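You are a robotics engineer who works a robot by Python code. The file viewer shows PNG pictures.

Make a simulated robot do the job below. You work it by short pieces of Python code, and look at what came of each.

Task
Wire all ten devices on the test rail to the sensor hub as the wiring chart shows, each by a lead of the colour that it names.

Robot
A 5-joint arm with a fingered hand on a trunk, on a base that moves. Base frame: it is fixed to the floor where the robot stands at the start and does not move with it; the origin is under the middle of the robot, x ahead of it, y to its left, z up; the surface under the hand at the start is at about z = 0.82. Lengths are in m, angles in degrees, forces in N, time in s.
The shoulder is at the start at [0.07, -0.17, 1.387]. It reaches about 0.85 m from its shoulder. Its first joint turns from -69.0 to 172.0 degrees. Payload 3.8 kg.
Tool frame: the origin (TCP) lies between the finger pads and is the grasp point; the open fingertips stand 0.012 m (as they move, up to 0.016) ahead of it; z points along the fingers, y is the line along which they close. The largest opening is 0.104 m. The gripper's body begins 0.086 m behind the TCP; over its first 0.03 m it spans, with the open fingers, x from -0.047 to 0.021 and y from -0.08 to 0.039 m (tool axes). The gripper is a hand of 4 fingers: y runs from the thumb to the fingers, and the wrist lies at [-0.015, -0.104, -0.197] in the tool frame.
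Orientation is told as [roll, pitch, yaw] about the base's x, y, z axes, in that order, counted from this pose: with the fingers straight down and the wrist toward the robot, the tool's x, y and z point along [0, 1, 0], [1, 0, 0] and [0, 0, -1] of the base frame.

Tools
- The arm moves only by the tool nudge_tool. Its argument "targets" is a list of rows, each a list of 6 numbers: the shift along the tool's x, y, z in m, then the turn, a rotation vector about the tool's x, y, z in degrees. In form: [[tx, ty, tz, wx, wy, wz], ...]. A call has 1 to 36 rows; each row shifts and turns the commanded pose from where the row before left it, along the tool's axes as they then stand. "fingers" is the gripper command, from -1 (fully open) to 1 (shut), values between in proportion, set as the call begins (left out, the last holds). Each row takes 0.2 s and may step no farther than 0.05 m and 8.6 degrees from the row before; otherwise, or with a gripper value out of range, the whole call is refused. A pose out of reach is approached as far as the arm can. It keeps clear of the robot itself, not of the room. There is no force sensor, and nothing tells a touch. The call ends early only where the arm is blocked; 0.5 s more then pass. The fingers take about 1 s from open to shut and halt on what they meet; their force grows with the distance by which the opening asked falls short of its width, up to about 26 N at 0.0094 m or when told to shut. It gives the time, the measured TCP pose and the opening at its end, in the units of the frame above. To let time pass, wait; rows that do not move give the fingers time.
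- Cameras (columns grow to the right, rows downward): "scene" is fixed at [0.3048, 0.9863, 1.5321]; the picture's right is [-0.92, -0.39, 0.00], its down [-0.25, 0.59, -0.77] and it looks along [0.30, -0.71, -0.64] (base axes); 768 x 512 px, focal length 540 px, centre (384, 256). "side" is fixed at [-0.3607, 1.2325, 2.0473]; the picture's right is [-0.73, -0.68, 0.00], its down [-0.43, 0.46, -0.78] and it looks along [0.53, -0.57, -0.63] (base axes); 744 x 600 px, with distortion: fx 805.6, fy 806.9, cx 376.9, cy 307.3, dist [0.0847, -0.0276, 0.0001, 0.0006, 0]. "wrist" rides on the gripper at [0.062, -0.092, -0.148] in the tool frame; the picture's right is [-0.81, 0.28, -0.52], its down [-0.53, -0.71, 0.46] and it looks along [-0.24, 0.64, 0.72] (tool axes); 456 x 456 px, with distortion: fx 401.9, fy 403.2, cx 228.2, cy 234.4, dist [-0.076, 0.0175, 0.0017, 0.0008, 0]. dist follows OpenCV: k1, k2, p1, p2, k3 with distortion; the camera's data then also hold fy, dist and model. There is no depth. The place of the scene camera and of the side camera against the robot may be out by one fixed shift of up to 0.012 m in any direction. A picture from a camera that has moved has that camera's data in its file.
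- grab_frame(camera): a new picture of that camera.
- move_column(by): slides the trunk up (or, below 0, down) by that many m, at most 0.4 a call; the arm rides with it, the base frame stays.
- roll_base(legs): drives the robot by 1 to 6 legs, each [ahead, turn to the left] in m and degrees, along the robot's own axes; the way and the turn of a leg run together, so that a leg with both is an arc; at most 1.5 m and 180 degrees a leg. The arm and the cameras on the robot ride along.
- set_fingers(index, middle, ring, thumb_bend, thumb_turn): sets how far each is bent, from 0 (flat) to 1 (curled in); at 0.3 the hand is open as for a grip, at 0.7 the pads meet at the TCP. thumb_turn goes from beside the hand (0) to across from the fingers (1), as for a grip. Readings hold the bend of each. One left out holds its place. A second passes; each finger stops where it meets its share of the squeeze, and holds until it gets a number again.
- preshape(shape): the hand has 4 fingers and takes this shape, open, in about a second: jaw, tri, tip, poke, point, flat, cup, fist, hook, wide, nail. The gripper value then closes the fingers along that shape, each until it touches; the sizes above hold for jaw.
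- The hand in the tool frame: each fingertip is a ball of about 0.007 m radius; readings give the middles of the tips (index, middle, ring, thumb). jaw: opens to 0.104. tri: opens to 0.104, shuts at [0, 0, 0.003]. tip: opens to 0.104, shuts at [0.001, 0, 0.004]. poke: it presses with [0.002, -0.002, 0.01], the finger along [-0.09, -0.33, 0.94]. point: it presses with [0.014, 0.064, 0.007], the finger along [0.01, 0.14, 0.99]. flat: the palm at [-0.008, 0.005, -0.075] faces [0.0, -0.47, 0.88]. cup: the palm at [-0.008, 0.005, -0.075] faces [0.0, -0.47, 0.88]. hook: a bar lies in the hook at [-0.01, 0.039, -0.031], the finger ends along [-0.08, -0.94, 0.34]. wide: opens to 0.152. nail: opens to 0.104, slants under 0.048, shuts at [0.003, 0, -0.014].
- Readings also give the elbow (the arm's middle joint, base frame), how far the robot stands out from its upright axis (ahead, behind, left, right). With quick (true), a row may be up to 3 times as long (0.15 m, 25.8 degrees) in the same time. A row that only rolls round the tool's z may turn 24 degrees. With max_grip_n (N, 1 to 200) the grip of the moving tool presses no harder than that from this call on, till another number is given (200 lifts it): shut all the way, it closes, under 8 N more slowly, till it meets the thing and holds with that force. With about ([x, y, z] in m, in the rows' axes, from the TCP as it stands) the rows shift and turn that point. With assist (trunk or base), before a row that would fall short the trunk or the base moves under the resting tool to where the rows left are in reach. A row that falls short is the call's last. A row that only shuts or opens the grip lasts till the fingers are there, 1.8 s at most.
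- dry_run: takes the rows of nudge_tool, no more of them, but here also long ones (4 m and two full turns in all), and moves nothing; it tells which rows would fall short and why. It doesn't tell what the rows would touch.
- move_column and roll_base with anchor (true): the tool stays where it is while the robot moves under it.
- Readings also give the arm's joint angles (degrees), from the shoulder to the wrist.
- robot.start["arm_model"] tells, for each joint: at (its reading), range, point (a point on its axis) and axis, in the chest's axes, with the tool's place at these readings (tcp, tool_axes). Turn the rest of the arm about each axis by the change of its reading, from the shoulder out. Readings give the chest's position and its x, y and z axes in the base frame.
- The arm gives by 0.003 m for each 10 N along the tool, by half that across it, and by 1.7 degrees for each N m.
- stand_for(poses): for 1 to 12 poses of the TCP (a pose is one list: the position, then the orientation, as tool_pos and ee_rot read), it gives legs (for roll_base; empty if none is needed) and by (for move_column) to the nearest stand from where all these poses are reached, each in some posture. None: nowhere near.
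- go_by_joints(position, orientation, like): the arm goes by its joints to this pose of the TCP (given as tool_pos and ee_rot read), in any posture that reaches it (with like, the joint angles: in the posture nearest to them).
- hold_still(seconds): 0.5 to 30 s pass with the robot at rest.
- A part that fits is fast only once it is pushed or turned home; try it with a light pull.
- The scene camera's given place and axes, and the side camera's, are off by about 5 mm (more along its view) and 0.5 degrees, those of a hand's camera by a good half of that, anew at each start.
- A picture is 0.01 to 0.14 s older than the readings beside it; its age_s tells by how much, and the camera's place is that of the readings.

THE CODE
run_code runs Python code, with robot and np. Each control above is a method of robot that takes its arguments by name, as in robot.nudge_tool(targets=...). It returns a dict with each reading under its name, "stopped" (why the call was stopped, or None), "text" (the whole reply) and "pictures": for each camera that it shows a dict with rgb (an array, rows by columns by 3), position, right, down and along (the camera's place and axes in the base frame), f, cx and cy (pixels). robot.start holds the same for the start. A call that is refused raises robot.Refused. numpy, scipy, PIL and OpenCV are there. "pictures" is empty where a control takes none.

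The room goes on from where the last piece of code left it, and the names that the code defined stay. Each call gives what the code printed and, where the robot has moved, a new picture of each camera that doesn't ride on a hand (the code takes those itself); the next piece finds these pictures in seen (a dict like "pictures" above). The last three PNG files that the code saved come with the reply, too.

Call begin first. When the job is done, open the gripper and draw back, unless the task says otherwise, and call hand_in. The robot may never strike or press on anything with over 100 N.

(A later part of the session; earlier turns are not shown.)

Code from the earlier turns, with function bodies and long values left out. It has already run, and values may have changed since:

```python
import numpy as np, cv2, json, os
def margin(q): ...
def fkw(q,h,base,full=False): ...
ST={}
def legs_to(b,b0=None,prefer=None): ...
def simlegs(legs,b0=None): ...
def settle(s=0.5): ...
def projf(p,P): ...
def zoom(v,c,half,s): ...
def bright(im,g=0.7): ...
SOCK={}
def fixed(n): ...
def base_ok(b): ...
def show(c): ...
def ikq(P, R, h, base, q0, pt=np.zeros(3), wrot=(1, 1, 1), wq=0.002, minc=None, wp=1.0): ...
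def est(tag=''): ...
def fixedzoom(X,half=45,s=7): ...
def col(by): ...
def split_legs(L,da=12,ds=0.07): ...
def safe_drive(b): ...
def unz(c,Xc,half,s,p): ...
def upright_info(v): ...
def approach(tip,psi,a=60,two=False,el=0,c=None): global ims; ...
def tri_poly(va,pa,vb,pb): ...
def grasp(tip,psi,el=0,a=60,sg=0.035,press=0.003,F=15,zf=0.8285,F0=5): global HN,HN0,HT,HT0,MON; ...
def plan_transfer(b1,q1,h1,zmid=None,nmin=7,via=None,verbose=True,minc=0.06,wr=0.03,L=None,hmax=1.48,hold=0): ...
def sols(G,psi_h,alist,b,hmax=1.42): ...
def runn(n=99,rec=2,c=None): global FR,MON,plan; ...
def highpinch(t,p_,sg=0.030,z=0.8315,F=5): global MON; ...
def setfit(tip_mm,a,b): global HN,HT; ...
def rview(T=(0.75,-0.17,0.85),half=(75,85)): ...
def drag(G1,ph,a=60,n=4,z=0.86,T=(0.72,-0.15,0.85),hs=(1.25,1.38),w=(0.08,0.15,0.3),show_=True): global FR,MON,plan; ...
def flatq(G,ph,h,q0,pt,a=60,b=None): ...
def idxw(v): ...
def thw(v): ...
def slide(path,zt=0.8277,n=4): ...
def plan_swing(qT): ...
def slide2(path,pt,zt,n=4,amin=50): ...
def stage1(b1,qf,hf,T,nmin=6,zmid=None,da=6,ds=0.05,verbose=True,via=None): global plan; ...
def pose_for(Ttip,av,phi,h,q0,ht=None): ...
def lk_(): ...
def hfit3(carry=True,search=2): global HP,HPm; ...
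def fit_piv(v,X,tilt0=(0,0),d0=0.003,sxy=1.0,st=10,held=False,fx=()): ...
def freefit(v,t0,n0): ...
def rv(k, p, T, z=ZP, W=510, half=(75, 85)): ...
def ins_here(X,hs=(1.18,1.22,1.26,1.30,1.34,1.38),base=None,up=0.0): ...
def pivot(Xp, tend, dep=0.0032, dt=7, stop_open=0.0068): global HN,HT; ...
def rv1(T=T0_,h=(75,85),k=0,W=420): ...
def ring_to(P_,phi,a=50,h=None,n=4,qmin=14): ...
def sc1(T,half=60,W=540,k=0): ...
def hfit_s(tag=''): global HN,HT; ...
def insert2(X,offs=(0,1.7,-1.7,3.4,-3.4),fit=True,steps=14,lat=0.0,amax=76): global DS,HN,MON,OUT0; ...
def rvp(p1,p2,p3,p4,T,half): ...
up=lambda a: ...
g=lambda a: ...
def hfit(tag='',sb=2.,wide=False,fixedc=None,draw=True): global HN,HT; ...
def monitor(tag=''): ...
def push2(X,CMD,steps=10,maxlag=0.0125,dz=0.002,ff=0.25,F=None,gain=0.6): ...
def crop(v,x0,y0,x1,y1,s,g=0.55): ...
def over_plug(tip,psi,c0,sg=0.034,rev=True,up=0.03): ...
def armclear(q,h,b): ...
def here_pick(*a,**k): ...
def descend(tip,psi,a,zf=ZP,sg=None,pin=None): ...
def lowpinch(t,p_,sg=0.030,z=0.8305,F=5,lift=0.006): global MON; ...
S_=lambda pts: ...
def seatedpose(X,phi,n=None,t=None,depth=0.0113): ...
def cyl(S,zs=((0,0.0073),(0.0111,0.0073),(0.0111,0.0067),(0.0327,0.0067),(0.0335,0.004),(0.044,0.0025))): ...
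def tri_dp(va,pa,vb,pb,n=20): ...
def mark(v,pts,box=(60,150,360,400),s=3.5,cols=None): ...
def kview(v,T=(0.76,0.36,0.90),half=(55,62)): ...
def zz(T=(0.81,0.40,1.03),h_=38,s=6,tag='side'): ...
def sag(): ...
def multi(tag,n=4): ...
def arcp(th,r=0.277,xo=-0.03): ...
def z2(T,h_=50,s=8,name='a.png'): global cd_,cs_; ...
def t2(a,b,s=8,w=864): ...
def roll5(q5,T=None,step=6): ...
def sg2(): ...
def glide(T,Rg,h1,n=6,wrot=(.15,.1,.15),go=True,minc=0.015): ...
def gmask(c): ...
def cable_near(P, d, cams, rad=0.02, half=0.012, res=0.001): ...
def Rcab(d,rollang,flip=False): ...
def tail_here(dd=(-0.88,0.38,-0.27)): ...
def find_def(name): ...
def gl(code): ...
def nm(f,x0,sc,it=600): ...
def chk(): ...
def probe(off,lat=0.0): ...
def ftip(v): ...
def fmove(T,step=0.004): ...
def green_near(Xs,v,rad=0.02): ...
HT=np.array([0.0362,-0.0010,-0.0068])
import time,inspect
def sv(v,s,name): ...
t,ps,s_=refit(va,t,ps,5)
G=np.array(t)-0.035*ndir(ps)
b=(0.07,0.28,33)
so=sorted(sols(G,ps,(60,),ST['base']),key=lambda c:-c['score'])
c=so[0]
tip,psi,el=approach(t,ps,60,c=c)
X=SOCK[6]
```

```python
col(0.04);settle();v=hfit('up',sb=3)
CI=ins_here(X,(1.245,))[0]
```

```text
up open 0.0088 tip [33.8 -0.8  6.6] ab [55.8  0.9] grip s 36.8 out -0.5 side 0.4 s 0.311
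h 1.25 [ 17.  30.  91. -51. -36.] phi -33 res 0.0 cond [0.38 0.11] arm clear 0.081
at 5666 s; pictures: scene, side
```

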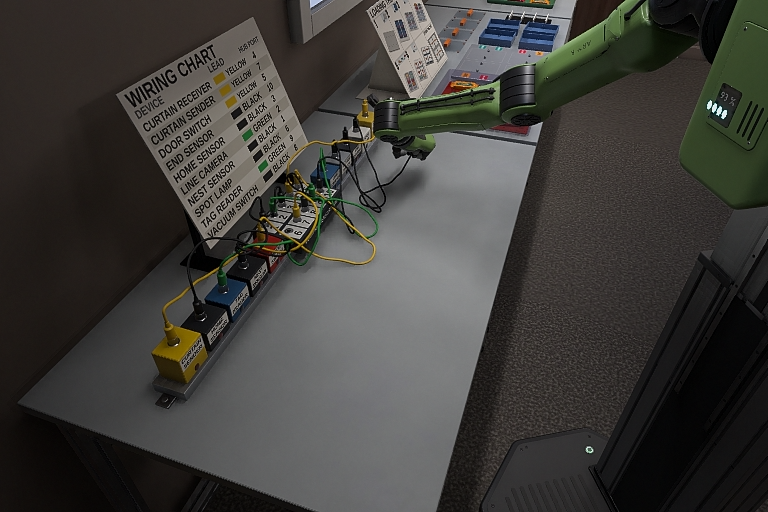

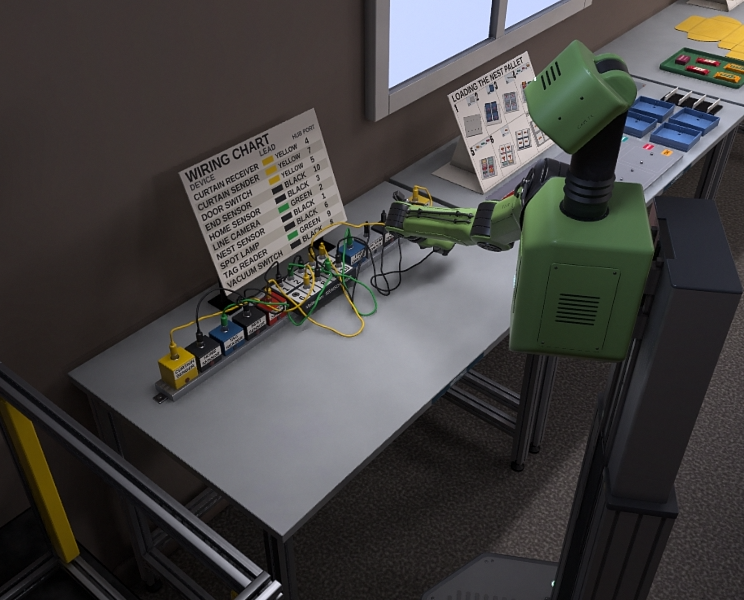

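```python
b0=ST['base'];print(b0)
CIs=ins_here(X,(1.2,1.245,1.28,1.32))
for s_,t_ in [(0,10),(0,20),(-0.05,10),(-0.05,20),(-0.1,20),(-0.1,10),(0.04,10),(0.04,0)]:
    bb=b0+[s_*np.cos(np.radians(b0[2])),s_*np.sin(np.radians(b0[2])),t_]
    print(np.round(bb,3),base_ok(bb),end=' ');ins_here(X,(1.245,),bb)
for bb in [(0.07,0.2,37),(0.07,0.15,40),(0.07,0.15,45),(0.05,0.15,45),(0.05,0.2,45),(0.07,0.1,45),(0.1,0.15,40)]:
    print(bb,base_ok(bb),np.round(legs_to(np.array(bb,float)),2).tolist(),end=' ');ins_here(X,(1.245,),bb)
```

```text
[ 0.0638  0.2766 34.3813]
h 1.20 [ 20.  31.  95. -60. -36.] phi -36 res 0.0 cond [0.37 0.12] arm clear 0.045
h 1.25 [ 17.  30.  91. -51. -36.] phi -33 res 0.0 cond [0.38 0.11] arm clear 0.081
h 1.28 [ 15.  28.  86. -44. -37.] phi -32 res 0.0 cond [0.4  0.11] arm clear 0.110
h 1.32 [ 14.  27.  79. -36. -39.] phi -30 res 0.0 cond [0.43 0.1 ] arm clear 0.144
[ 0.064  0.277 44.381] True h 1.25 [  3.  47.  95. -52. -13.] phi -35 res 0.0 cond [0.45 0.17] arm clear 0.126
[ 0.064  0.277 54.381] True h 1.25 [-19.  69.  98. -55.  22.] phi -40 res 0.4 cond [52.74 22.22] arm clear 0.161
[ 0.023  0.248 44.381] True h 1.25 [ 15.  40.  83. -49. -24.] phi -35 res 0.0 cond [0.44 0.13] arm clear 0.113
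[ 0.023  0.248 54.381] True h 1.25 [ -1.  57.  87. -52.   3.] phi -39 res 0.0 cond [0.55 0.27] arm clear 0.160
[-0.019  0.22  54.381] True h 1.25 [ 13.  50.  74. -47. -11.] phi -38 res 0.0 cond [0.54 0.16] arm clear 0.149
[-0.019  0.22  44.381] True h 1.25 [ 26.  35.  69. -43. -33.] phi -34 res 0.0 cond [0.51 0.11] arm clear 0.121
[ 0.097  0.299 44.381] True h 1.25 [ -9.  56. 103. -51.  -2.] phi -33 res 0.0 cond [0.74 0.33] arm clear 0.160
[ 0.097  0.299 34.381] True h 1.25 [  9.  34.  99. -54. -30.] phi -34 res 0.0 cond [0.37 0.13] arm clear 0.081
(0.07, 0.2, 37) True [[0.0, 60.25], [-0.08, 0.0], [0.0, -57.63]] h 1.25 [ 19.  25.  90. -51. -42.] phi -27 res 0.0 cond [0.38 0.11] arm clear 0.073
(0.07, 0.15, 40) True [[0.0, 58.42], [-0.13, 0.0], [0.0, -52.8]] h 1.25 [ 21.  23.  88. -50. -44.] phi -23 res 0.0 cond [0.38 0.1 ] arm clear 0.074
(0.07, 0.15, 45) True [[0.0, 58.42], [-0.13, 0.0], [0.0, -47.8]] h 1.25 [ 16.  31.  91. -51. -35.] phi -24 res 0.0 cond [0.39 0.12] arm clear 0.084
(0.05, 0.15, 45) True [[0.0, 49.4], [-0.13, 0.0], [0.0, -38.78]] h 1.25 [ 19.  31.  86. -49. -36.] phi -25 res 0.0 cond [0.4  0.11] arm clear 0.089
(0.05, 0.2, 45) True [[0.0, 45.41], [-0.08, 0.0], [0.0, -34.79]] h 1.25 [ 14.  37.  89. -51. -28.] phi -30 res 0.0 cond [0.41 0.13] arm clear 0.099
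(0.07, 0.1, 45) True [[0.0, 57.63], [-0.18, 0.0], [0.0, -47.01]] h 1.25 [ 21.  25.  86. -49. -42.] phi -20 res 0.0 cond [0.39 0.1 ] arm clear 0.079
(0.1, 0.15, 40) True [[0.0, 71.58], [-0.13, 0.0], [0.0, -65.96]] h 1.25 [ 16.  23.  95. -52. -43.] phi -22 res 0.0 cond [0.36 0.11] arm clear 0.064
at 5666 s; pictures: none, as the robot has not moved
```

```python
L0=[[0,36],[-0.22,0],[0,-28],[0.10,0]]
b1=simlegs(L0)[-1];print(b1,base_ok(b1),[base_ok(x) for x in simlegs(L0)][::3])
CI=ins_here(X,(1.245,),b1)[0]
Pf,Rf=fkw(CI['q'],CI['h'],b1);best=None
T=np.array([0.68,0.04,0.96])
for h in (1.3,1.36,1.42):
    q,ep,er=ikq(T,Rf,h,b1,CI['q'],wrot=(.1,.1,.1),wq=0.02,minc=0.05);c_=np.linalg.norm(ep)+0.1*np.linalg.norm(er)+0.3*max(0,10-margin(q))+0.3*max(0,12-q[1])
    print(h,np.round(q),np.round(er),c_)
    if best is None or c_<best[0]: best=(c_,q,h,er)
_,q,h,er=best
L=split_legs(L0,da=6,ds=0.045)
plan=plan_transfer(b1,q,h,zmid=0.95,nmin=12,L=L,verbose=True,via=(0.66,-0.08,0.95))
print(min(p_['c'] for p_ in plan))
```

```text
[ 0.0638  0.1368 42.3813] True [True, True, True, True, True, True, True, True, True, True, True, True, True, True, True, True, True, True]
h 1.25 [ 21.  25.  87. -49. -42.] phi -23 res 0.0 cond [0.39 0.11] arm clear 0.079
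1.3 [-29.  69. 125. -68.  10.] [15.  1. -5.] 1.665603057134776
1.36 [-30.  62. 117. -54.   4.] [11.  6. -7.] 1.4260250000335775
1.42 [-28.  53. 106. -40.  -5.] [ 6.  8. -8.] 1.3063078813718132
[0.   5.14] [  9.  47.  44. -85. 147.] h1.39 P [ 0.7  -0.12  0.89] swing [ 0.74 -0.07  0.87] n [ 0.8 -0.6 -0.1] y [-0.5 -0.8  0.2] c 0.049 0.054
[0.   5.14] [  2.  48.  43. -84. 141.] h1.41 P [ 0.7  -0.12  0.9 ] swing [ 0.74 -0.06  0.89] n [ 0.9 -0.5 -0.2] y [-0.4 -0.9  0.3] c 0.058 0.064
[0.   5.14] [ -5.  49.  42. -83. 134.] h1.43 P [ 0.7  -0.11  0.91] swing [ 0.73 -0.06  0.9 ] n [ 0.9 -0.3 -0.3] y [-0.2 -0.9  0.4] c 0.068 0.074
[0.   5.14] [-12.  50.  42. -82. 126.] h1.44 P [ 0.69 -0.11  0.93] swing [ 0.73 -0.06  0.91] n [ 0.8 -0.3 -0.5] y [ 0.1 -0.8  0.5] c 0.080 0.085
[0.   5.14] [-19.  49.  42. -80. 118.] h1.45 P [ 0.69 -0.1   0.93] swing [ 0.73 -0.05  0.93] n [ 0.8 -0.2 -0.6] y [ 0.3 -0.8  0.6] c 0.090 0.096
[0.   5.14] [-27.  49.  43. -78. 110.] h1.46 P [ 0.69 -0.1   0.94] swing [ 0.72 -0.04  0.93] n [ 0.6 -0.1 -0.7] y [ 0.5 -0.6  0.6] c 0.087 0.092
[0.   5.14] [-34.  47.  46. -76. 101.] h1.46 P [ 0.68 -0.09  0.95] swing [ 0.72 -0.04  0.94] n [ 0.5 -0.1 -0.9] y [ 0.7 -0.5  0.5] c 0.090 0.093
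[-0.04  0.  ] [-37.  49.  54. -73.  91.] h1.48 P [ 0.68 -0.08  0.95] swing [ 0.67 -0.13  0.95] n [ 0.3 -0.  -0.9] y [ 0.9 -0.3  0.3] c 0.105 0.118
[-0.04  0.  ] [-40.  51.  63. -69.  80.] h1.48 P [ 0.68 -0.08  0.95] swing [ 0.67 -0.13  0.95] n [ 0.1  0.1 -1. ] y [ 1.  -0.1  0.1] c 0.118 0.121
[-0.04  0.  ] [-42.  54.  70. -65.  70.] h1.48 P [ 0.68 -0.07  0.95] swing [ 0.67 -0.12  0.95] n [-0.   0.1 -1. ] y [ 1.   0.1 -0. ] c 0.121 0.121
[-0.04  0.  ] [-42.  56.  76. -61.  61.] h1.48 P [ 0.68 -0.06  0.95] swing [ 0.66 -0.11  0.95] n [-0.1  0.  -1. ] y [ 0.9  0.3 -0.1] c 0.121 0.127
[-0.04  0.  ] [-42.  59.  80. -58.  53.] h1.47 P [ 0.68 -0.05  0.95] swing [ 0.66 -0.1   0.95] n [-0.2 -0.  -1. ] y [ 0.9  0.5 -0.2] c 0.124 0.127
[ 0.  -5.6] [-39.  61.  85. -54.  45.] h1.45 P [ 0.68 -0.05  0.95] swing [ 0.66 -0.12  0.95] n [-0.2  0.  -1. ] y [ 0.8  0.6 -0.2] c 0.126 0.126
[ 0.  -5.6] [-36.  62.  90. -51.  38.] h1.44 P [ 0.67 -0.04  0.95] swing [ 0.66 -0.11  0.95] n [-0.2  0.  -1. ] y [ 0.7  0.7 -0.2] c 0.126 0.126
[ 0.  -5.6] [-31.  63.  95. -48.  32.] h1.41 P [ 0.67 -0.03  0.95] swing [ 0.66 -0.1   0.95] n [-0.2  0.1 -1. ] y [ 0.7  0.7 -0.1] c 0.127 0.127
[ 0.  -5.6] [-26.  62. 100. -45.  26.] h1.38 P [ 0.67 -0.02  0.95] swing [ 0.66 -0.1   0.95] n [-0.2  0.1 -1. ] y [ 0.6  0.8 -0. ] c 0.129 0.129
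[ 0.  -5.6] [-21.  60. 105. -42.  20.] h1.35 P [ 0.67 -0.01  0.95] swing [ 0.66 -0.09  0.95] n [-0.1  0.2 -1. ] y [0.6 0.8 0.1] c 0.131 0.131
[0.03 0.  ] [-24.  59. 105. -41.  15.] h1.37 P [ 0.67 -0.    0.95] swing [0.7  0.01 0.95] n [-0.2  0.1 -1. ] y [0.5 0.8 0. ] c 0.132 0.135
[0.03 0.  ] [-27.  57. 106. -41.  10.] h1.40 P [0.68 0.01 0.96] swing [0.7  0.02 0.95] n [-0.2  0.  -1. ] y [ 0.5  0.9 -0.1] c 0.129 0.135
[0.03 0.  ] [-30.  55. 106. -41.   5.] h1.42 P [0.68 0.02 0.96] swing [0.7  0.03 0.96] n [-0.2 -0.  -1. ] y [ 0.5  0.9 -0.2] c 0.126 0.135
[0 0] [-29.  54. 106. -40.   0.] h1.42 P [0.68 0.03 0.96] swing [0.68 0.02 0.96] n [-0.2 -0.1 -1. ] y [ 0.4  0.9 -0.2] c 0.135 0.135
[0 0] [-28.  53. 106. -40.  -5.] h1.42 P [0.68 0.04 0.96] swing [0.68 0.03 0.96] n [-0.2 -0.1 -1. ] y [ 0.4  0.9 -0.2] c 0.136 0.136
0.04885988100572978
at 5666 s; pictures: none, as the robot has not moved
```

```python
runn(10,rec=0)
```

```text
[9 a57 b-1 o-0.8 w8.8] [8 a58 b2 o-0.2 w8.4] [7 a57 b-2 o-0.2 w8.5] [6 a57 b-2 o-0.3 w8.5] [5 a57 b-3 o-0.2 w8.5] [4 a57 b-2 o-0.3 w8.5] [3 a58 b-2 o-0.3 w8.5] [2 a57 b-2 o-0.6 w8.5] [1 a58 b-3 o-0.4 w8.4] [0 a58 b-3 o-0.7 w8.4]
at 5701 s; pictures: scene, side, b.png
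```

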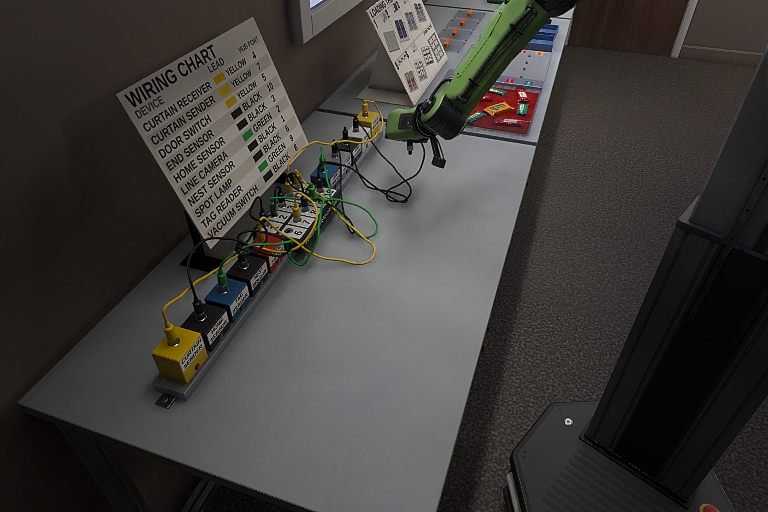

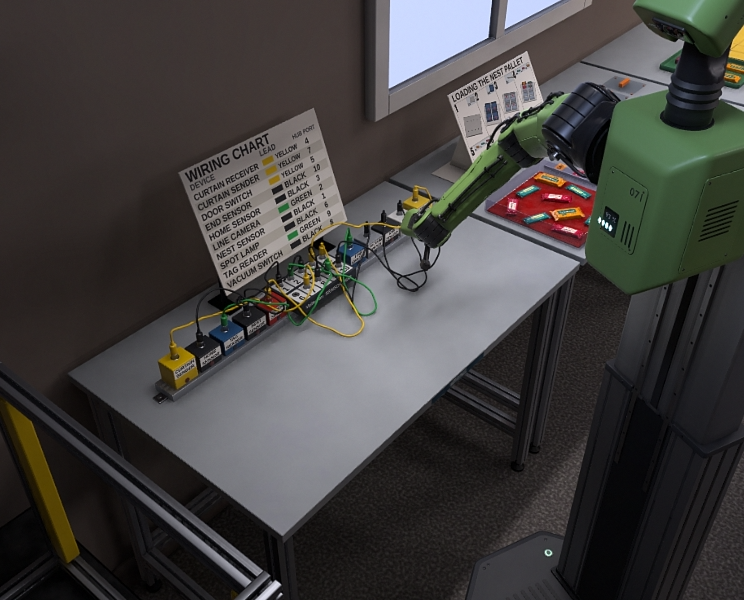

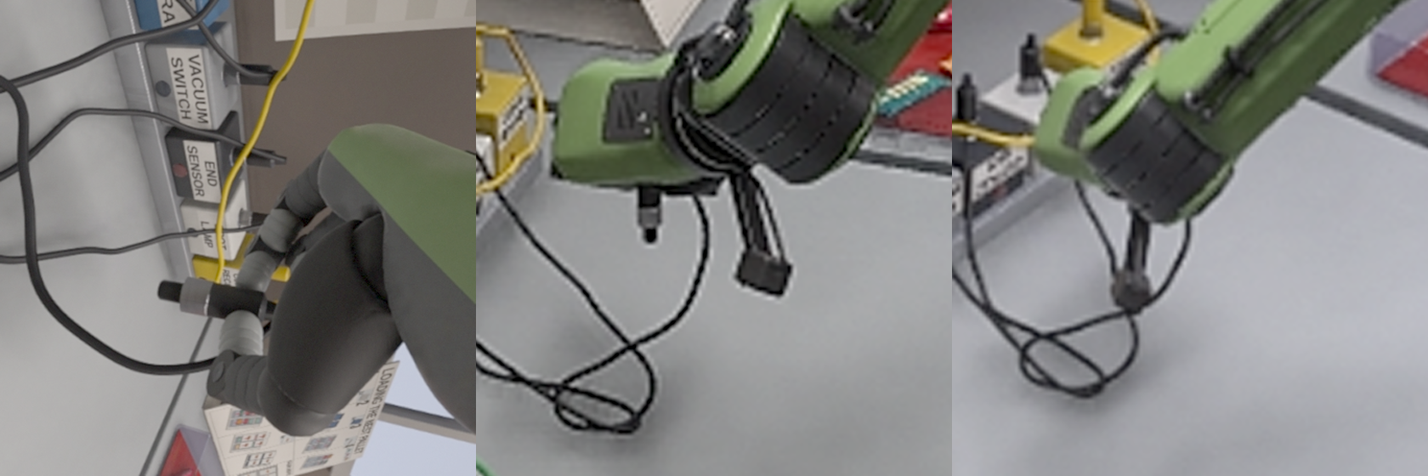

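```python
runn(rec=0);print(ST['base'])
```

```text
[11 a58 b-3 o-0.4 w8.4] [10 a59 b-3 o-0.1 w8.4] [9 a58 b-3 o-0.6 w8.4] [8 a58 b-3 o-0.3 w8.4] [7 a58 b-3 o-0.6 w8.4] [6 a58 b-3 o-0.5 w8.4] [5 a57 b-3 o-0.3 w8.4] [4 a57 b-3 o-0.2 w8.4] [3 a57 b-3 o-0.3 w8.4] [2 a57 b-3 o-0.5 w8.4] [1 a57 b-3 o-0.4 w8.4] [0 a57 b-3 o-0.4 w8.4] 
there open 0.0084 tip [34.3 -3.7  5.8] ab [57.6 -3.4] grip s 36.7 out -0.3 side 0.4 s 0.253
   tip-X [-157.9 -219.6   54.7] n [-0.25 -0.16 -0.95] tilt 17.3 phi -31
[ 0.0634  0.133  42.6738]
at 5738 s; pictures: scene, side, b.png
```

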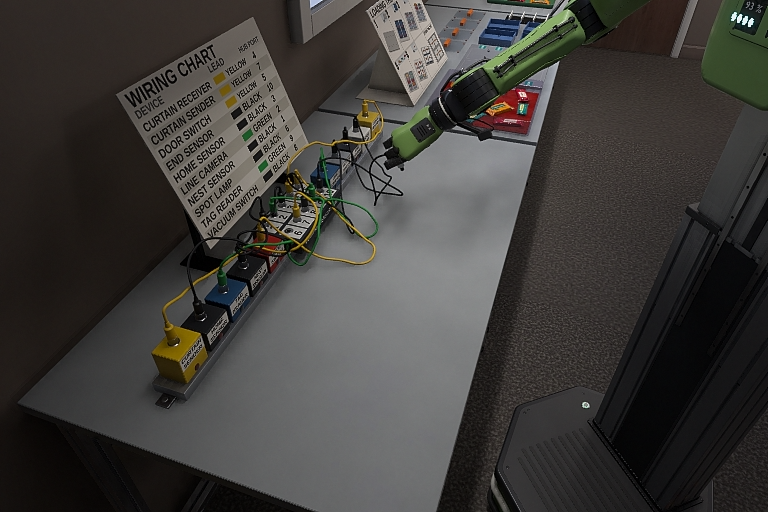

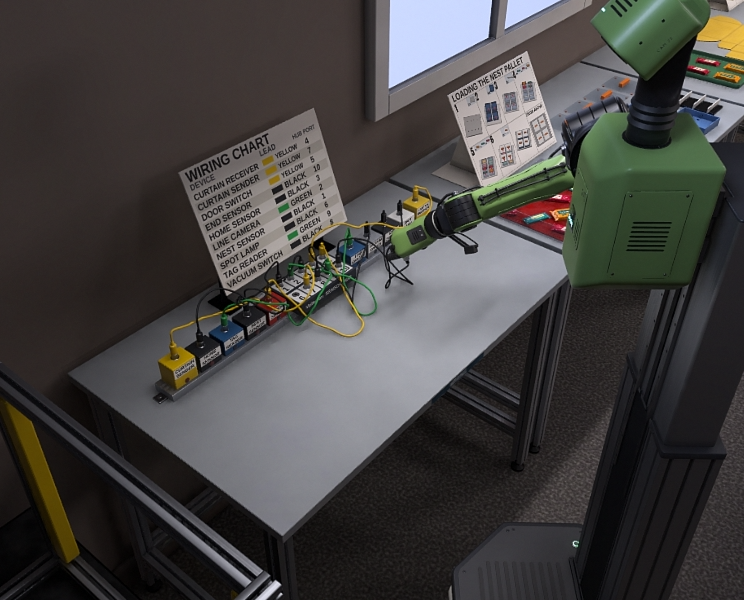

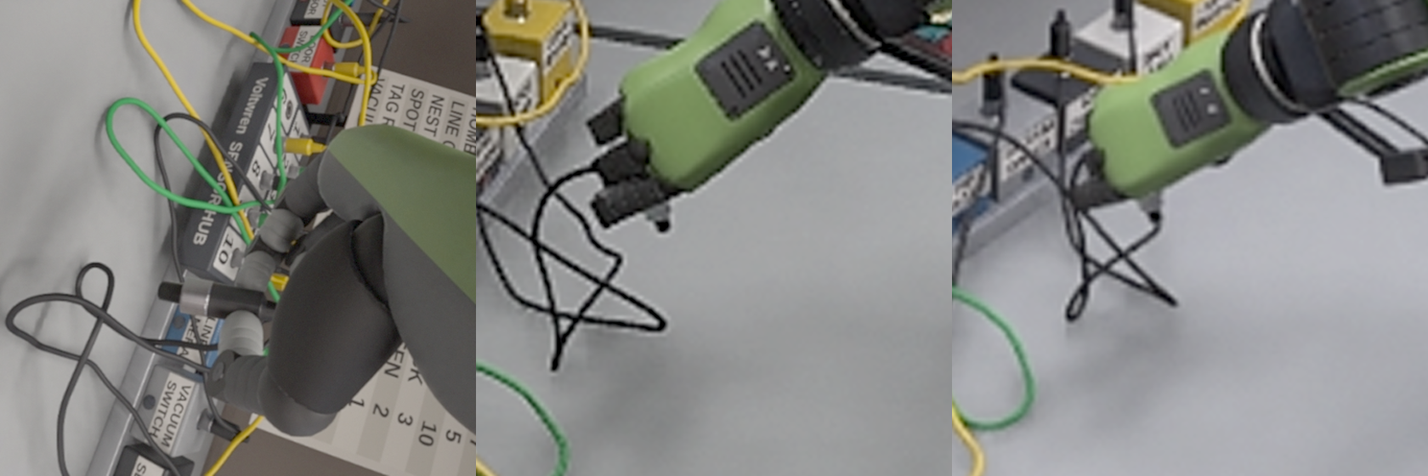

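```python
v=est();cv2.imwrite('a.png',cv2.cvtColor(crop(v,0,200,256,456,4),cv2.COLOR_RGB2BGR))
CI=ins_here(X,(1.245,))[0]
plan=plan_transfer(ST['base'],CI['q'],CI['h']+0.055,zmid=0.975,nmin=12,via=(0.70,0.22,0.975),L=[],verbose=True)
```

```text
h 1.25 [ 19.  26.  87. -43. -39.] phi -18 res 0.0 cond [0.39 0.1 ] arm clear 0.076
[0 0] [-24.  49. 107. -40.  -8.] h1.42 P [0.68 0.07 0.96] swing [0.68 0.04 0.96] n [-0.2 -0.1 -1. ] y [ 0.4  0.9 -0.1] c 0.133 0.133
[0 0] [-20.  45. 107. -40. -10.] h1.41 P [0.69 0.1  0.97] swing [0.68 0.07 0.96] n [-0.2 -0.1 -1. ] y [ 0.4  0.9 -0.1] c 0.141 0.141
[0 0] [-17.  42. 107. -40. -13.] h1.41 P [0.7  0.12 0.97] swing [0.69 0.1  0.97] n [-0.2 -0.  -1. ] y [ 0.3  0.9 -0. ] c 0.141 0.141
[0 0] [-13.  39. 106. -40. -16.] h1.40 P [0.71 0.14 0.97] swing [0.7  0.12 0.97] n [-0.2  0.  -1. ] y [0.3 0.9 0. ] c 0.138 0.138
[0 0] [ -9.  36. 105. -41. -19.] h1.40 P [0.72 0.16 0.97] swing [0.71 0.14 0.97] n [-0.1  0.  -1. ] y [0.3 0.9 0. ] c 0.134 0.133
[0 0] [ -5.  34. 103. -41. -22.] h1.39 P [0.73 0.18 0.97] swing [0.72 0.16 0.97] n [-0.1  0.  -1. ] y [0.3 0.9 0.1] c 0.127 0.125
[0 0] [ -2.  32. 101. -41. -25.] h1.38 P [0.74 0.2  0.97] swing [0.73 0.18 0.97] n [-0.1  0.  -1. ] y [0.3 0.9 0.1] c 0.118 0.117
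[0 0] [  2.  30.  99. -42. -28.] h1.37 P [0.76 0.21 0.97] swing [0.74 0.2  0.97] n [-0.1  0.1 -1. ] y [0.3 0.9 0.1] c 0.110 0.109
[0 0] [  6.  29.  97. -42. -31.] h1.35 P [0.77 0.23 0.97] swing [0.76 0.21 0.97] n [-0.1  0.  -1. ] y [0.3 0.9 0.1] c 0.101 0.101
[0 0] [ 10.  27.  94. -42. -33.] h1.34 P [0.79 0.24 0.97] swing [0.77 0.23 0.97] n [-0.  0. -1.] y [0.3 0.9 0.1] c 0.092 0.092
[0 0] [ 14.  27.  91. -43. -36.] h1.32 P [0.81 0.25 0.97] swing [0.79 0.24 0.97] n [-0.  0. -1.] y [0.3 0.9 0.1] c 0.084 0.084
[0 0] [ 19.  26.  87. -43. -39.] h1.30 P [0.83 0.25 0.96] swing [0.81 0.25 0.97] n [ 0. -0. -1.] y [0.3 0.9 0.1] c 0.076 0.076
at 5738 s; pictures: a.png
```

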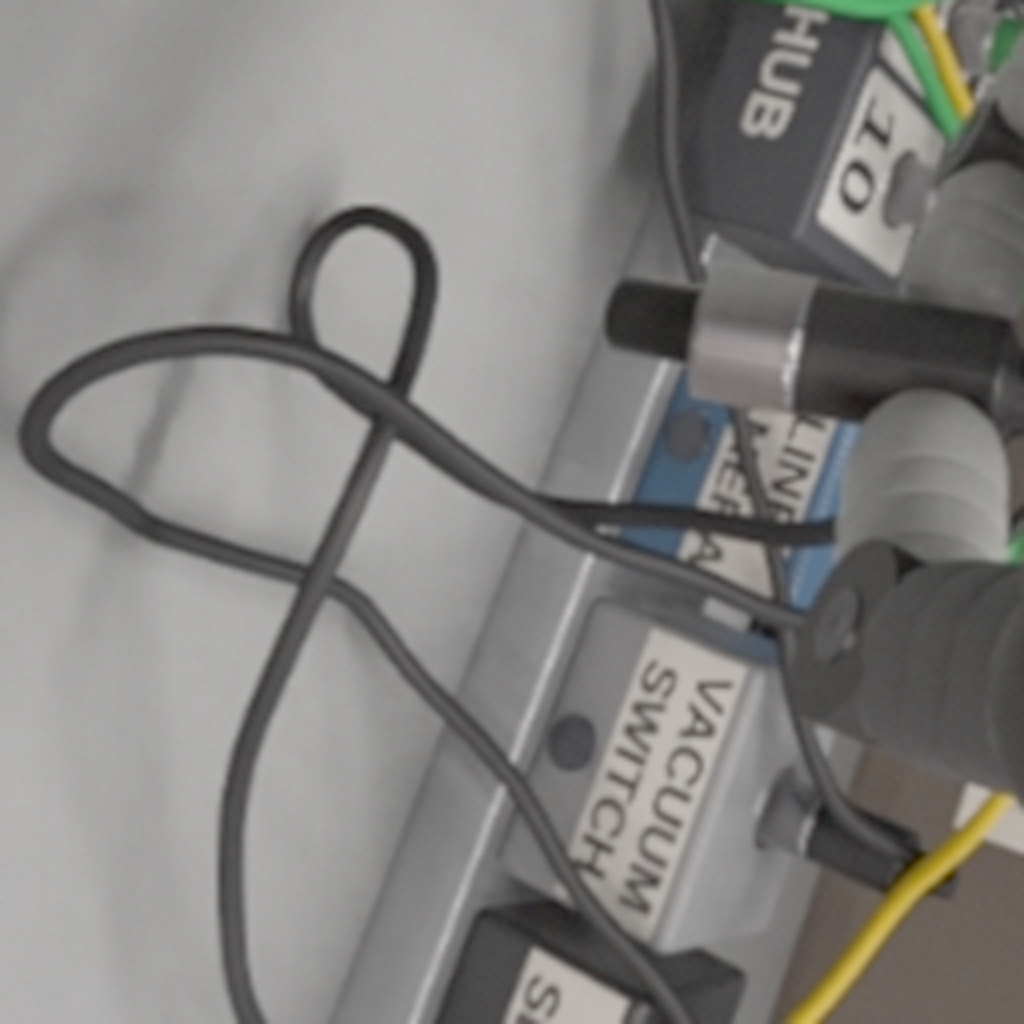

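```python
runn(5,rec=0)
cv2.imwrite('a.png',cv2.cvtColor(np.hstack([cv2.resize(x,(700,700),interpolation=cv2.INTER_CUBIC) for x in fixedzoom(np.array([0.76,0.03,0.9]),75)]),cv2.COLOR_RGB2BGR))
```

```text
[4 a57 b-3 o-0.4 w8.4] [3 a57 b-3 o-0.7 w8.4] [2 a58 b-3 o-0.1 w8.4] [1 a58 b-4 o-0.2 w8.4] [0 a57 b-3 o-0.2 w8.4]
at 5745 s; pictures: scene, side, b.png, a.png
```

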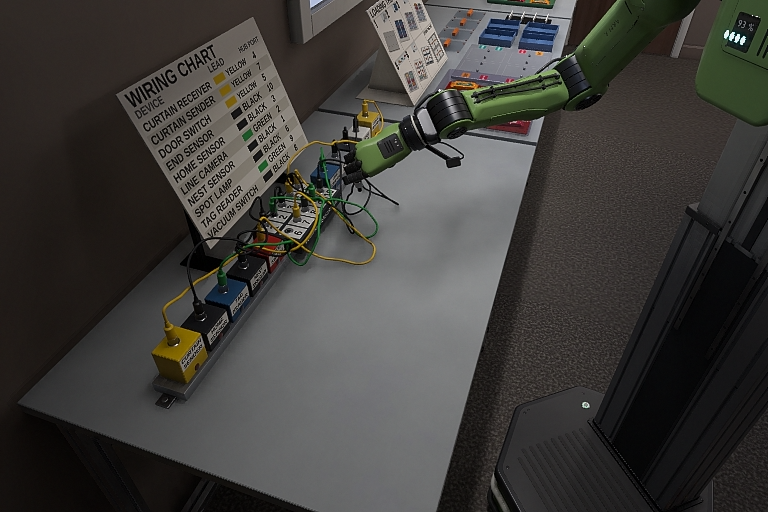

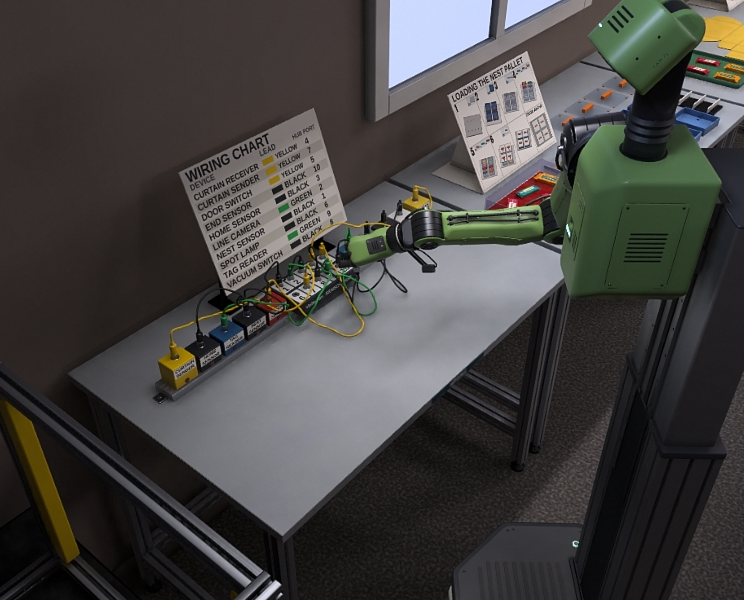

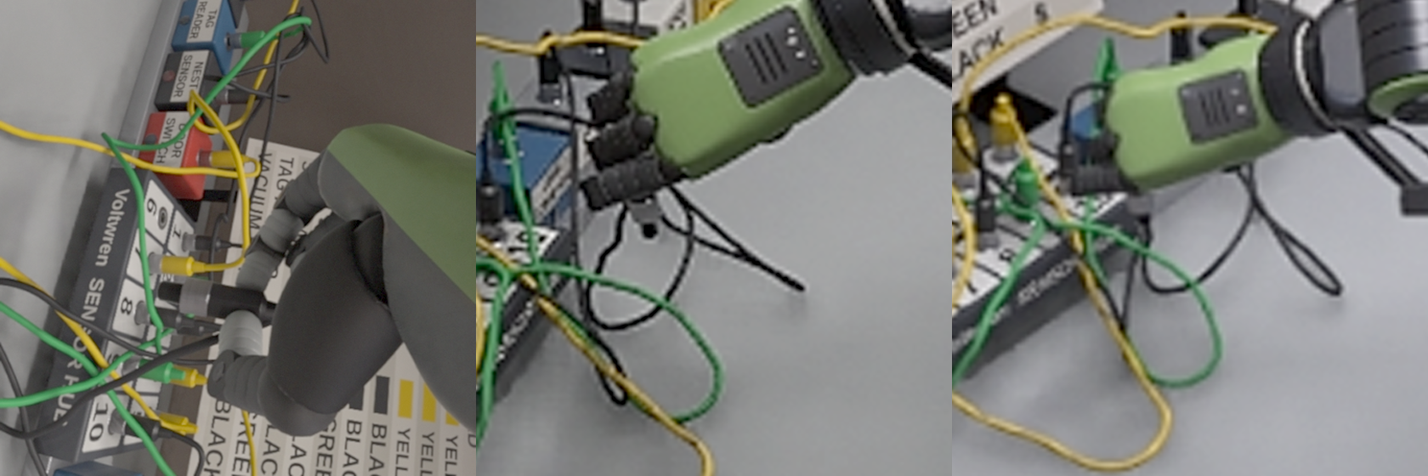

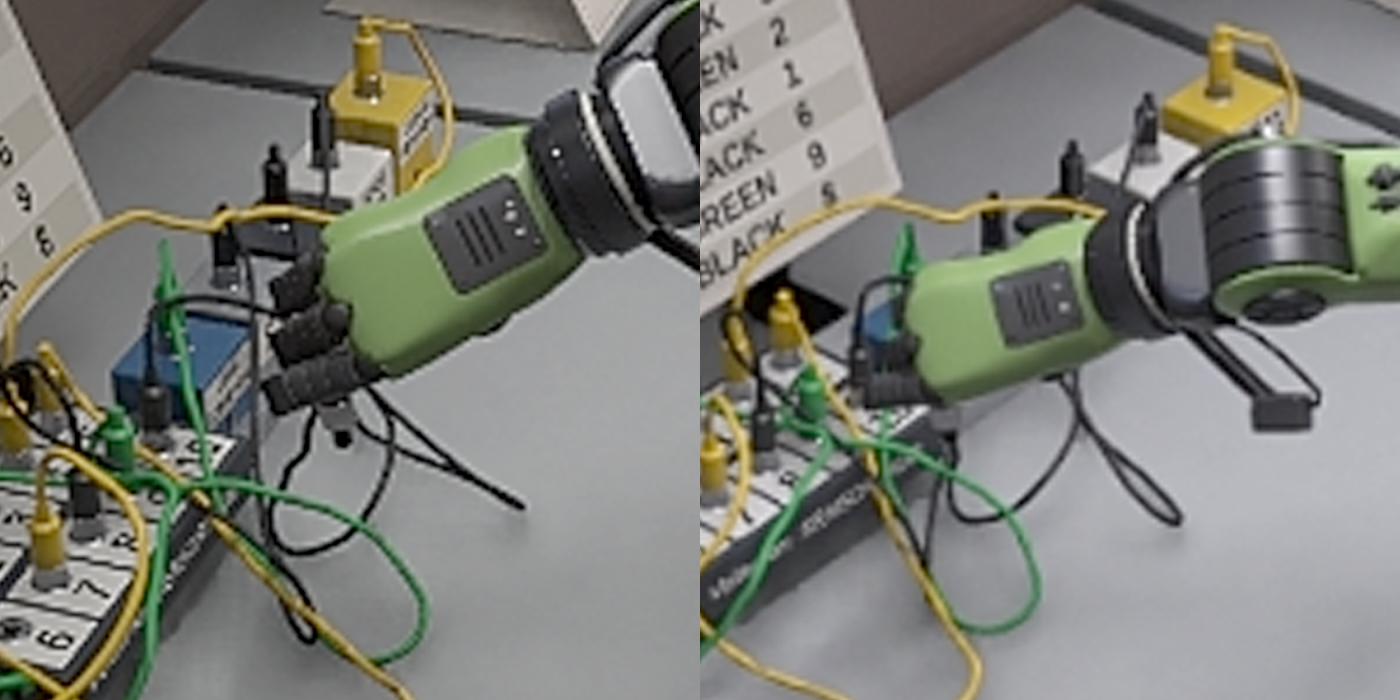

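```python
runn(4,rec=0)
cv2.imwrite('a.png',cv2.cvtColor(np.hstack([cv2.resize(x,(700,700),interpolation=cv2.INTER_CUBIC) for x in fixedzoom(np.array([0.78,0.08,0.9]),80)]),cv2.COLOR_RGB2BGR))
```

```text
[3 a58 b-3 o-0.4 w8.4] [2 a58 b-4 o-0.6 w8.4] [1 a57 b-3 o-0.2 w8.4] [0 a57 b-3 o-0.2 w8.4]
at 5752 s; pictures: scene, side, b.png, a.png
```

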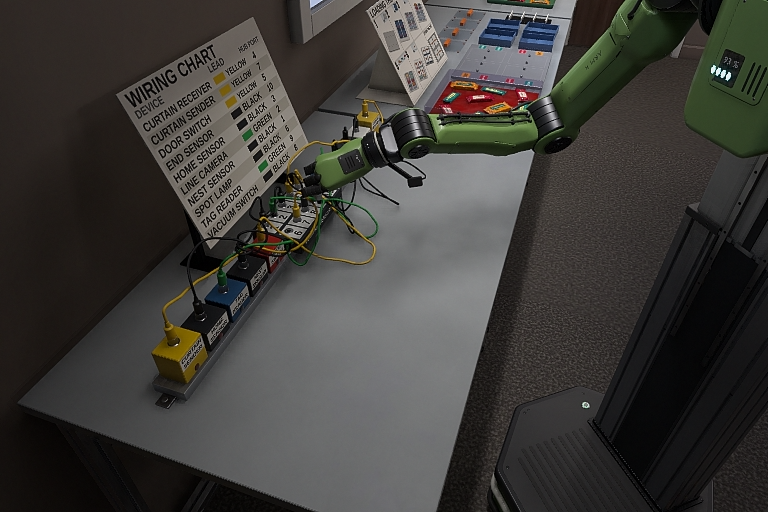

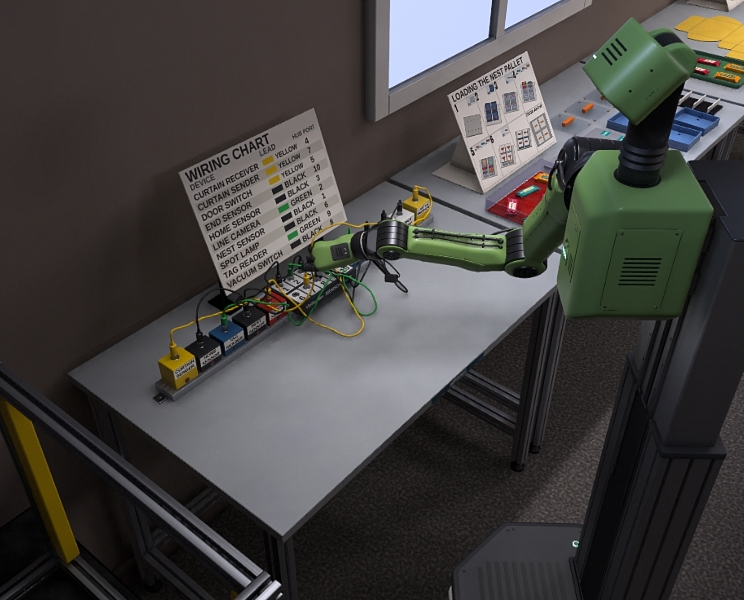

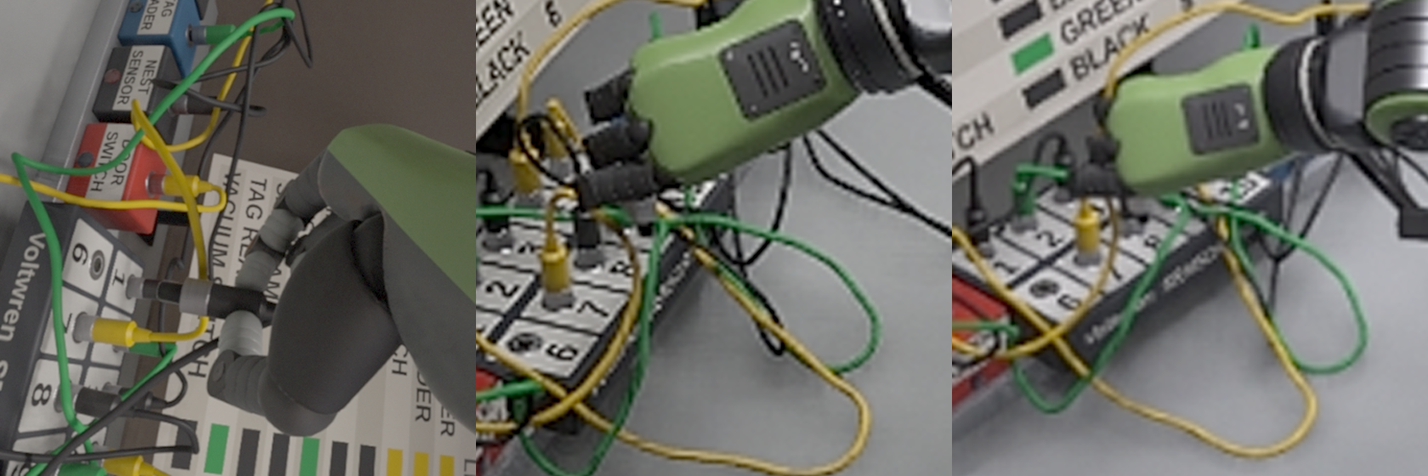

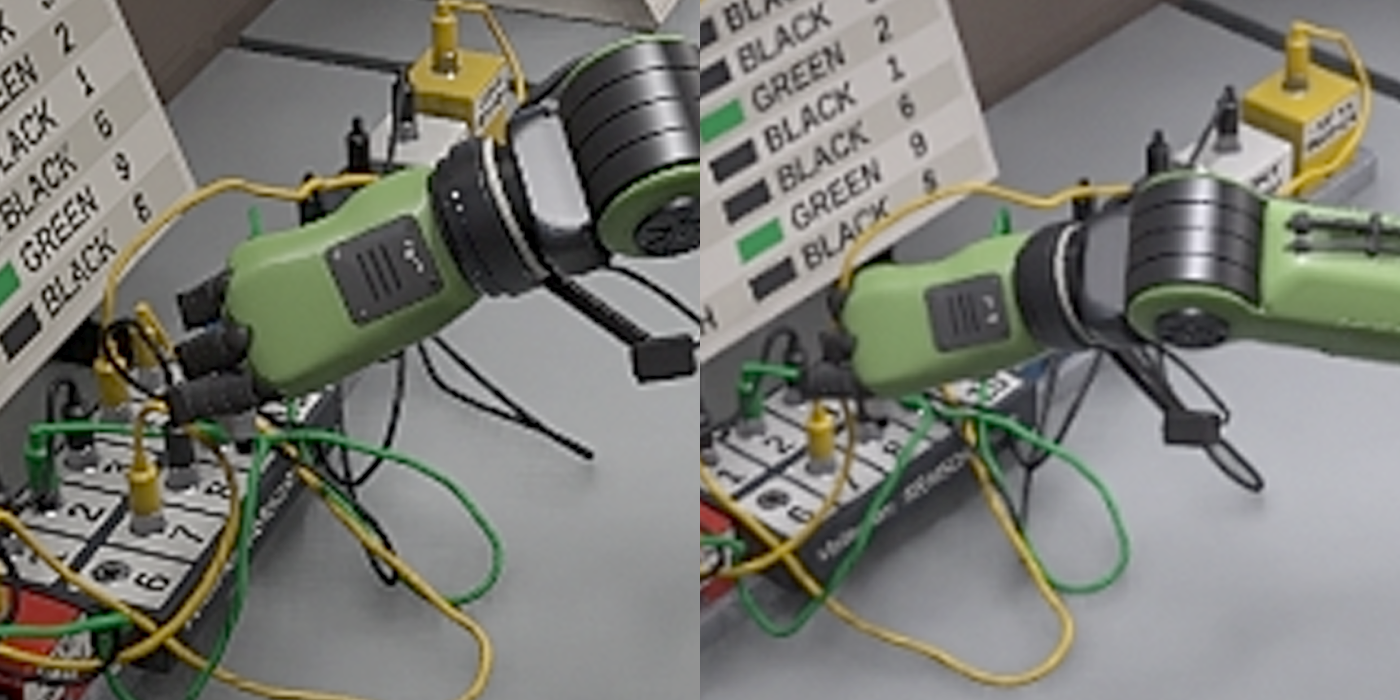

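```python
import types
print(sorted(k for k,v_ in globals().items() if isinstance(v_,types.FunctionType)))
v=est();upright_info(v)
cv2.imwrite('a.png',cv2.cvtColor(crop(v,0,80,300,380,3.3),cv2.COLOR_RGB2BGR))
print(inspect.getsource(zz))
```

```text
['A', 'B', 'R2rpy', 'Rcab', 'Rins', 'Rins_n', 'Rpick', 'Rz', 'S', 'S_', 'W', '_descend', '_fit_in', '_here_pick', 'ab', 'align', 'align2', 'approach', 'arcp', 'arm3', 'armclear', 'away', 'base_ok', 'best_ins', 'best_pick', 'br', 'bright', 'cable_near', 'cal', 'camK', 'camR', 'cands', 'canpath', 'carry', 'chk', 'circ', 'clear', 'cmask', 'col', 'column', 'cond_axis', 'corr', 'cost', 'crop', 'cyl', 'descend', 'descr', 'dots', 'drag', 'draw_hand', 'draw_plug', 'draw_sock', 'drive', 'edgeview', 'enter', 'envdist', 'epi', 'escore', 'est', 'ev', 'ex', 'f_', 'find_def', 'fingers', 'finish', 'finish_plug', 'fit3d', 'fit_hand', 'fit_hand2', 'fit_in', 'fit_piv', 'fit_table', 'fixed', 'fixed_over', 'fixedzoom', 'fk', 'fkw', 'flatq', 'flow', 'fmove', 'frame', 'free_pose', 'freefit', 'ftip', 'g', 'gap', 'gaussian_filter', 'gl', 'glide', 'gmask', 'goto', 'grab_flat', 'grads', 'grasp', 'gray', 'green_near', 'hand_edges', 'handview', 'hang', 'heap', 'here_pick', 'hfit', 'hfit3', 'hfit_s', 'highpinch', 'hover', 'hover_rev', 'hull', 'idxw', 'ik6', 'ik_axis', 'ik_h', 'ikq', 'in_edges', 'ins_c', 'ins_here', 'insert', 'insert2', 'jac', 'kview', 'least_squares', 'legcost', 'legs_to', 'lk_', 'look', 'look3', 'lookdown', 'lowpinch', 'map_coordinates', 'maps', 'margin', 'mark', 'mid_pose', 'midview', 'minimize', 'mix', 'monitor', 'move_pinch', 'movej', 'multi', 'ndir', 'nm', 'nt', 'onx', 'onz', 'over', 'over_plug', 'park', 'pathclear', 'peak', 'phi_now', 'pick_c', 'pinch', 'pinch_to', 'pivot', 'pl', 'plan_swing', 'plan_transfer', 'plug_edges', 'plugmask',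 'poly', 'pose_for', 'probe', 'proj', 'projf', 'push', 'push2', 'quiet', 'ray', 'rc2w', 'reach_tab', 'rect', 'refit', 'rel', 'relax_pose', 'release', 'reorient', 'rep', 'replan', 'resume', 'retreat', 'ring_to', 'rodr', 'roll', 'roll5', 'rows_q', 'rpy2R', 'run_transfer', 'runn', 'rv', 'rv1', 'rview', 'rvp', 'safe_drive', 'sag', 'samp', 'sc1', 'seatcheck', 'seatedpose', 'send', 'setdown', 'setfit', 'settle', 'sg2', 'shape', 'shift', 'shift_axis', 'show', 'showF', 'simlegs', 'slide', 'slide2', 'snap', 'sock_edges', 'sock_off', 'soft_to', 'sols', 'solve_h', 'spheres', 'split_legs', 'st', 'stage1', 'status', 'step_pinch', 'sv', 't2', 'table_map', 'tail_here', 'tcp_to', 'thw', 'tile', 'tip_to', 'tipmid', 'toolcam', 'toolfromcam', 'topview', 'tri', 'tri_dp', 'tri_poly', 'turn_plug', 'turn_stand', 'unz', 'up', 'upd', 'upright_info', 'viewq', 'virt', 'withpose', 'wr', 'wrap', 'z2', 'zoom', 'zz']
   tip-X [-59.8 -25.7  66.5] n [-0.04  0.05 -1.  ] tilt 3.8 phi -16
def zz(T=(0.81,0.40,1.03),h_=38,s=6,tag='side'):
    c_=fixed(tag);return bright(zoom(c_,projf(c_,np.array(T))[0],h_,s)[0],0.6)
at 5752 s; pictures: a.png
```

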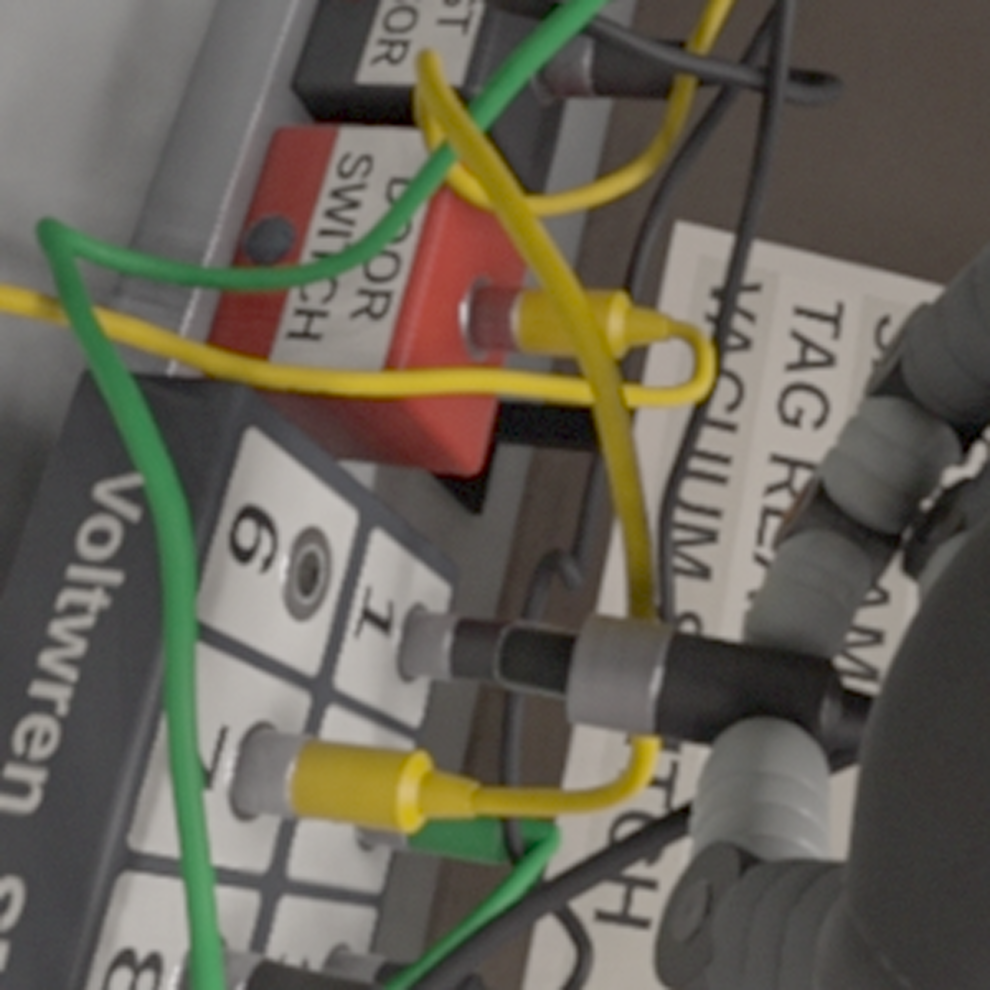

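```python
c_=fixed('scene');cc=projf(c_,np.array([0.79,0.26,0.93]))[0];print(cc)
zi=zoom(c_,cc,40,12);print(zi[1:]);cv2.imwrite('a.png',cv2.cvtColor(bright(zi[0],0.6),cv2.COLOR_RGB2BGR))
```

```text
[295.9104 211.2575]
(<function zoom.<locals>.<lambda> at 0x7f655795bd80>,)
at 5752 s; pictures: a.png
```

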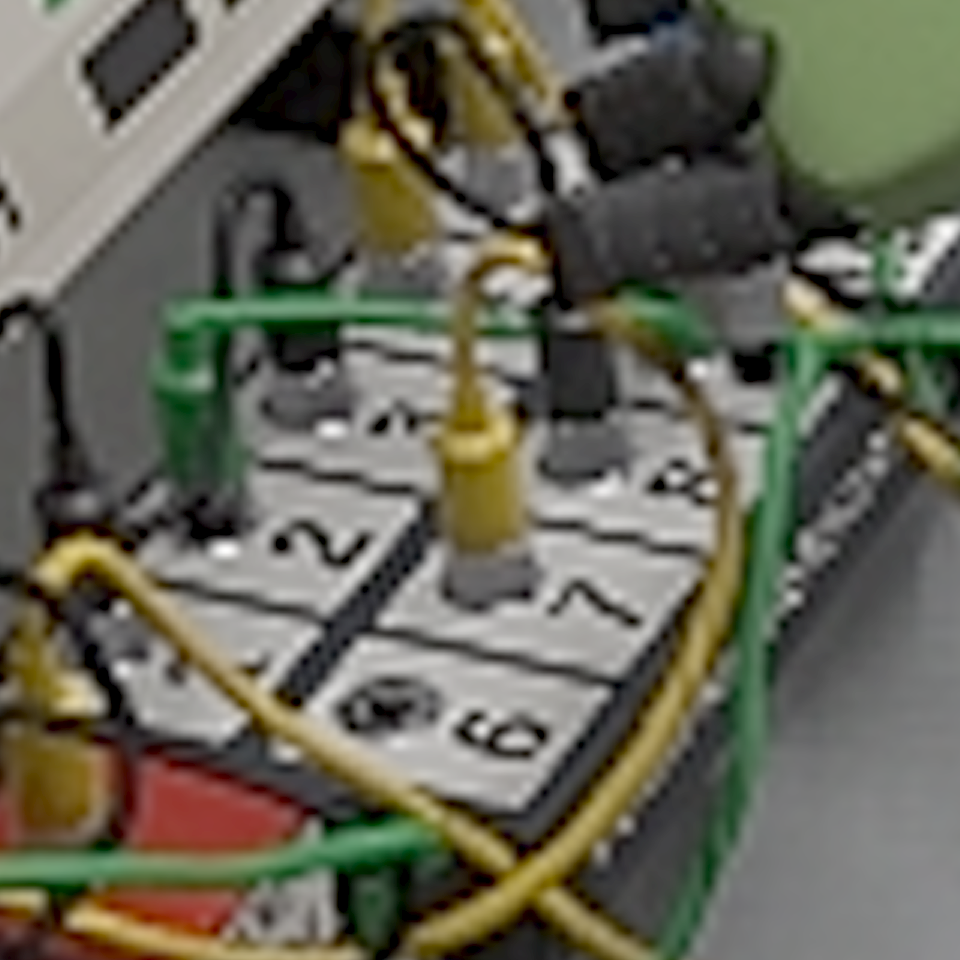

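```python
pa=[(480,800),(600,797),(645,760),(643,600),(628,490),(605,380),(560,275),(500,190),(440,100)]
pa=[(x/3.3,80+y/3.3) for x,y in pa]
pb=[(467,390),(467,300),(490,262),(530,252),(610,315),(680,365),(720,450),(728,530),(705,650),(650,750),(570,850),(500,905),(420,945)]
pb=[unz(c_,np.array([0.79,0.26,0.93]),40,12,p) for p in pb]
Y=tri_poly(v,pa,c_,pb)
print('tip',v['Pm']+v['Rm']@HT)
```

```text
[145. 322.] [0.8169 0.2203 0.9189] 0.1 6
[182. 322.] [0.7982 0.221  0.9453] 0.0 96
[195. 310.] [0.7997 0.228  0.9509] 0.0 77
[195. 262.] [0.7945 0.2528 0.9466] 0.1 8
[190. 228.] [0.7522 0.2541 0.9535] 0.0 159
[183. 195.] [0.7416 0.2647 0.9505] 0.0 183
[170. 163.] [0.7353 0.276  0.9435] 0.1 213
[152. 138.] [0.7334 0.2875 0.9328] 0.1 237
[133. 110.] [0.7401 0.308  0.9157] 0.0 283
tip [0.7565 0.2313 0.9403]
at 5752 s; pictures: none, as the robot has not moved
```

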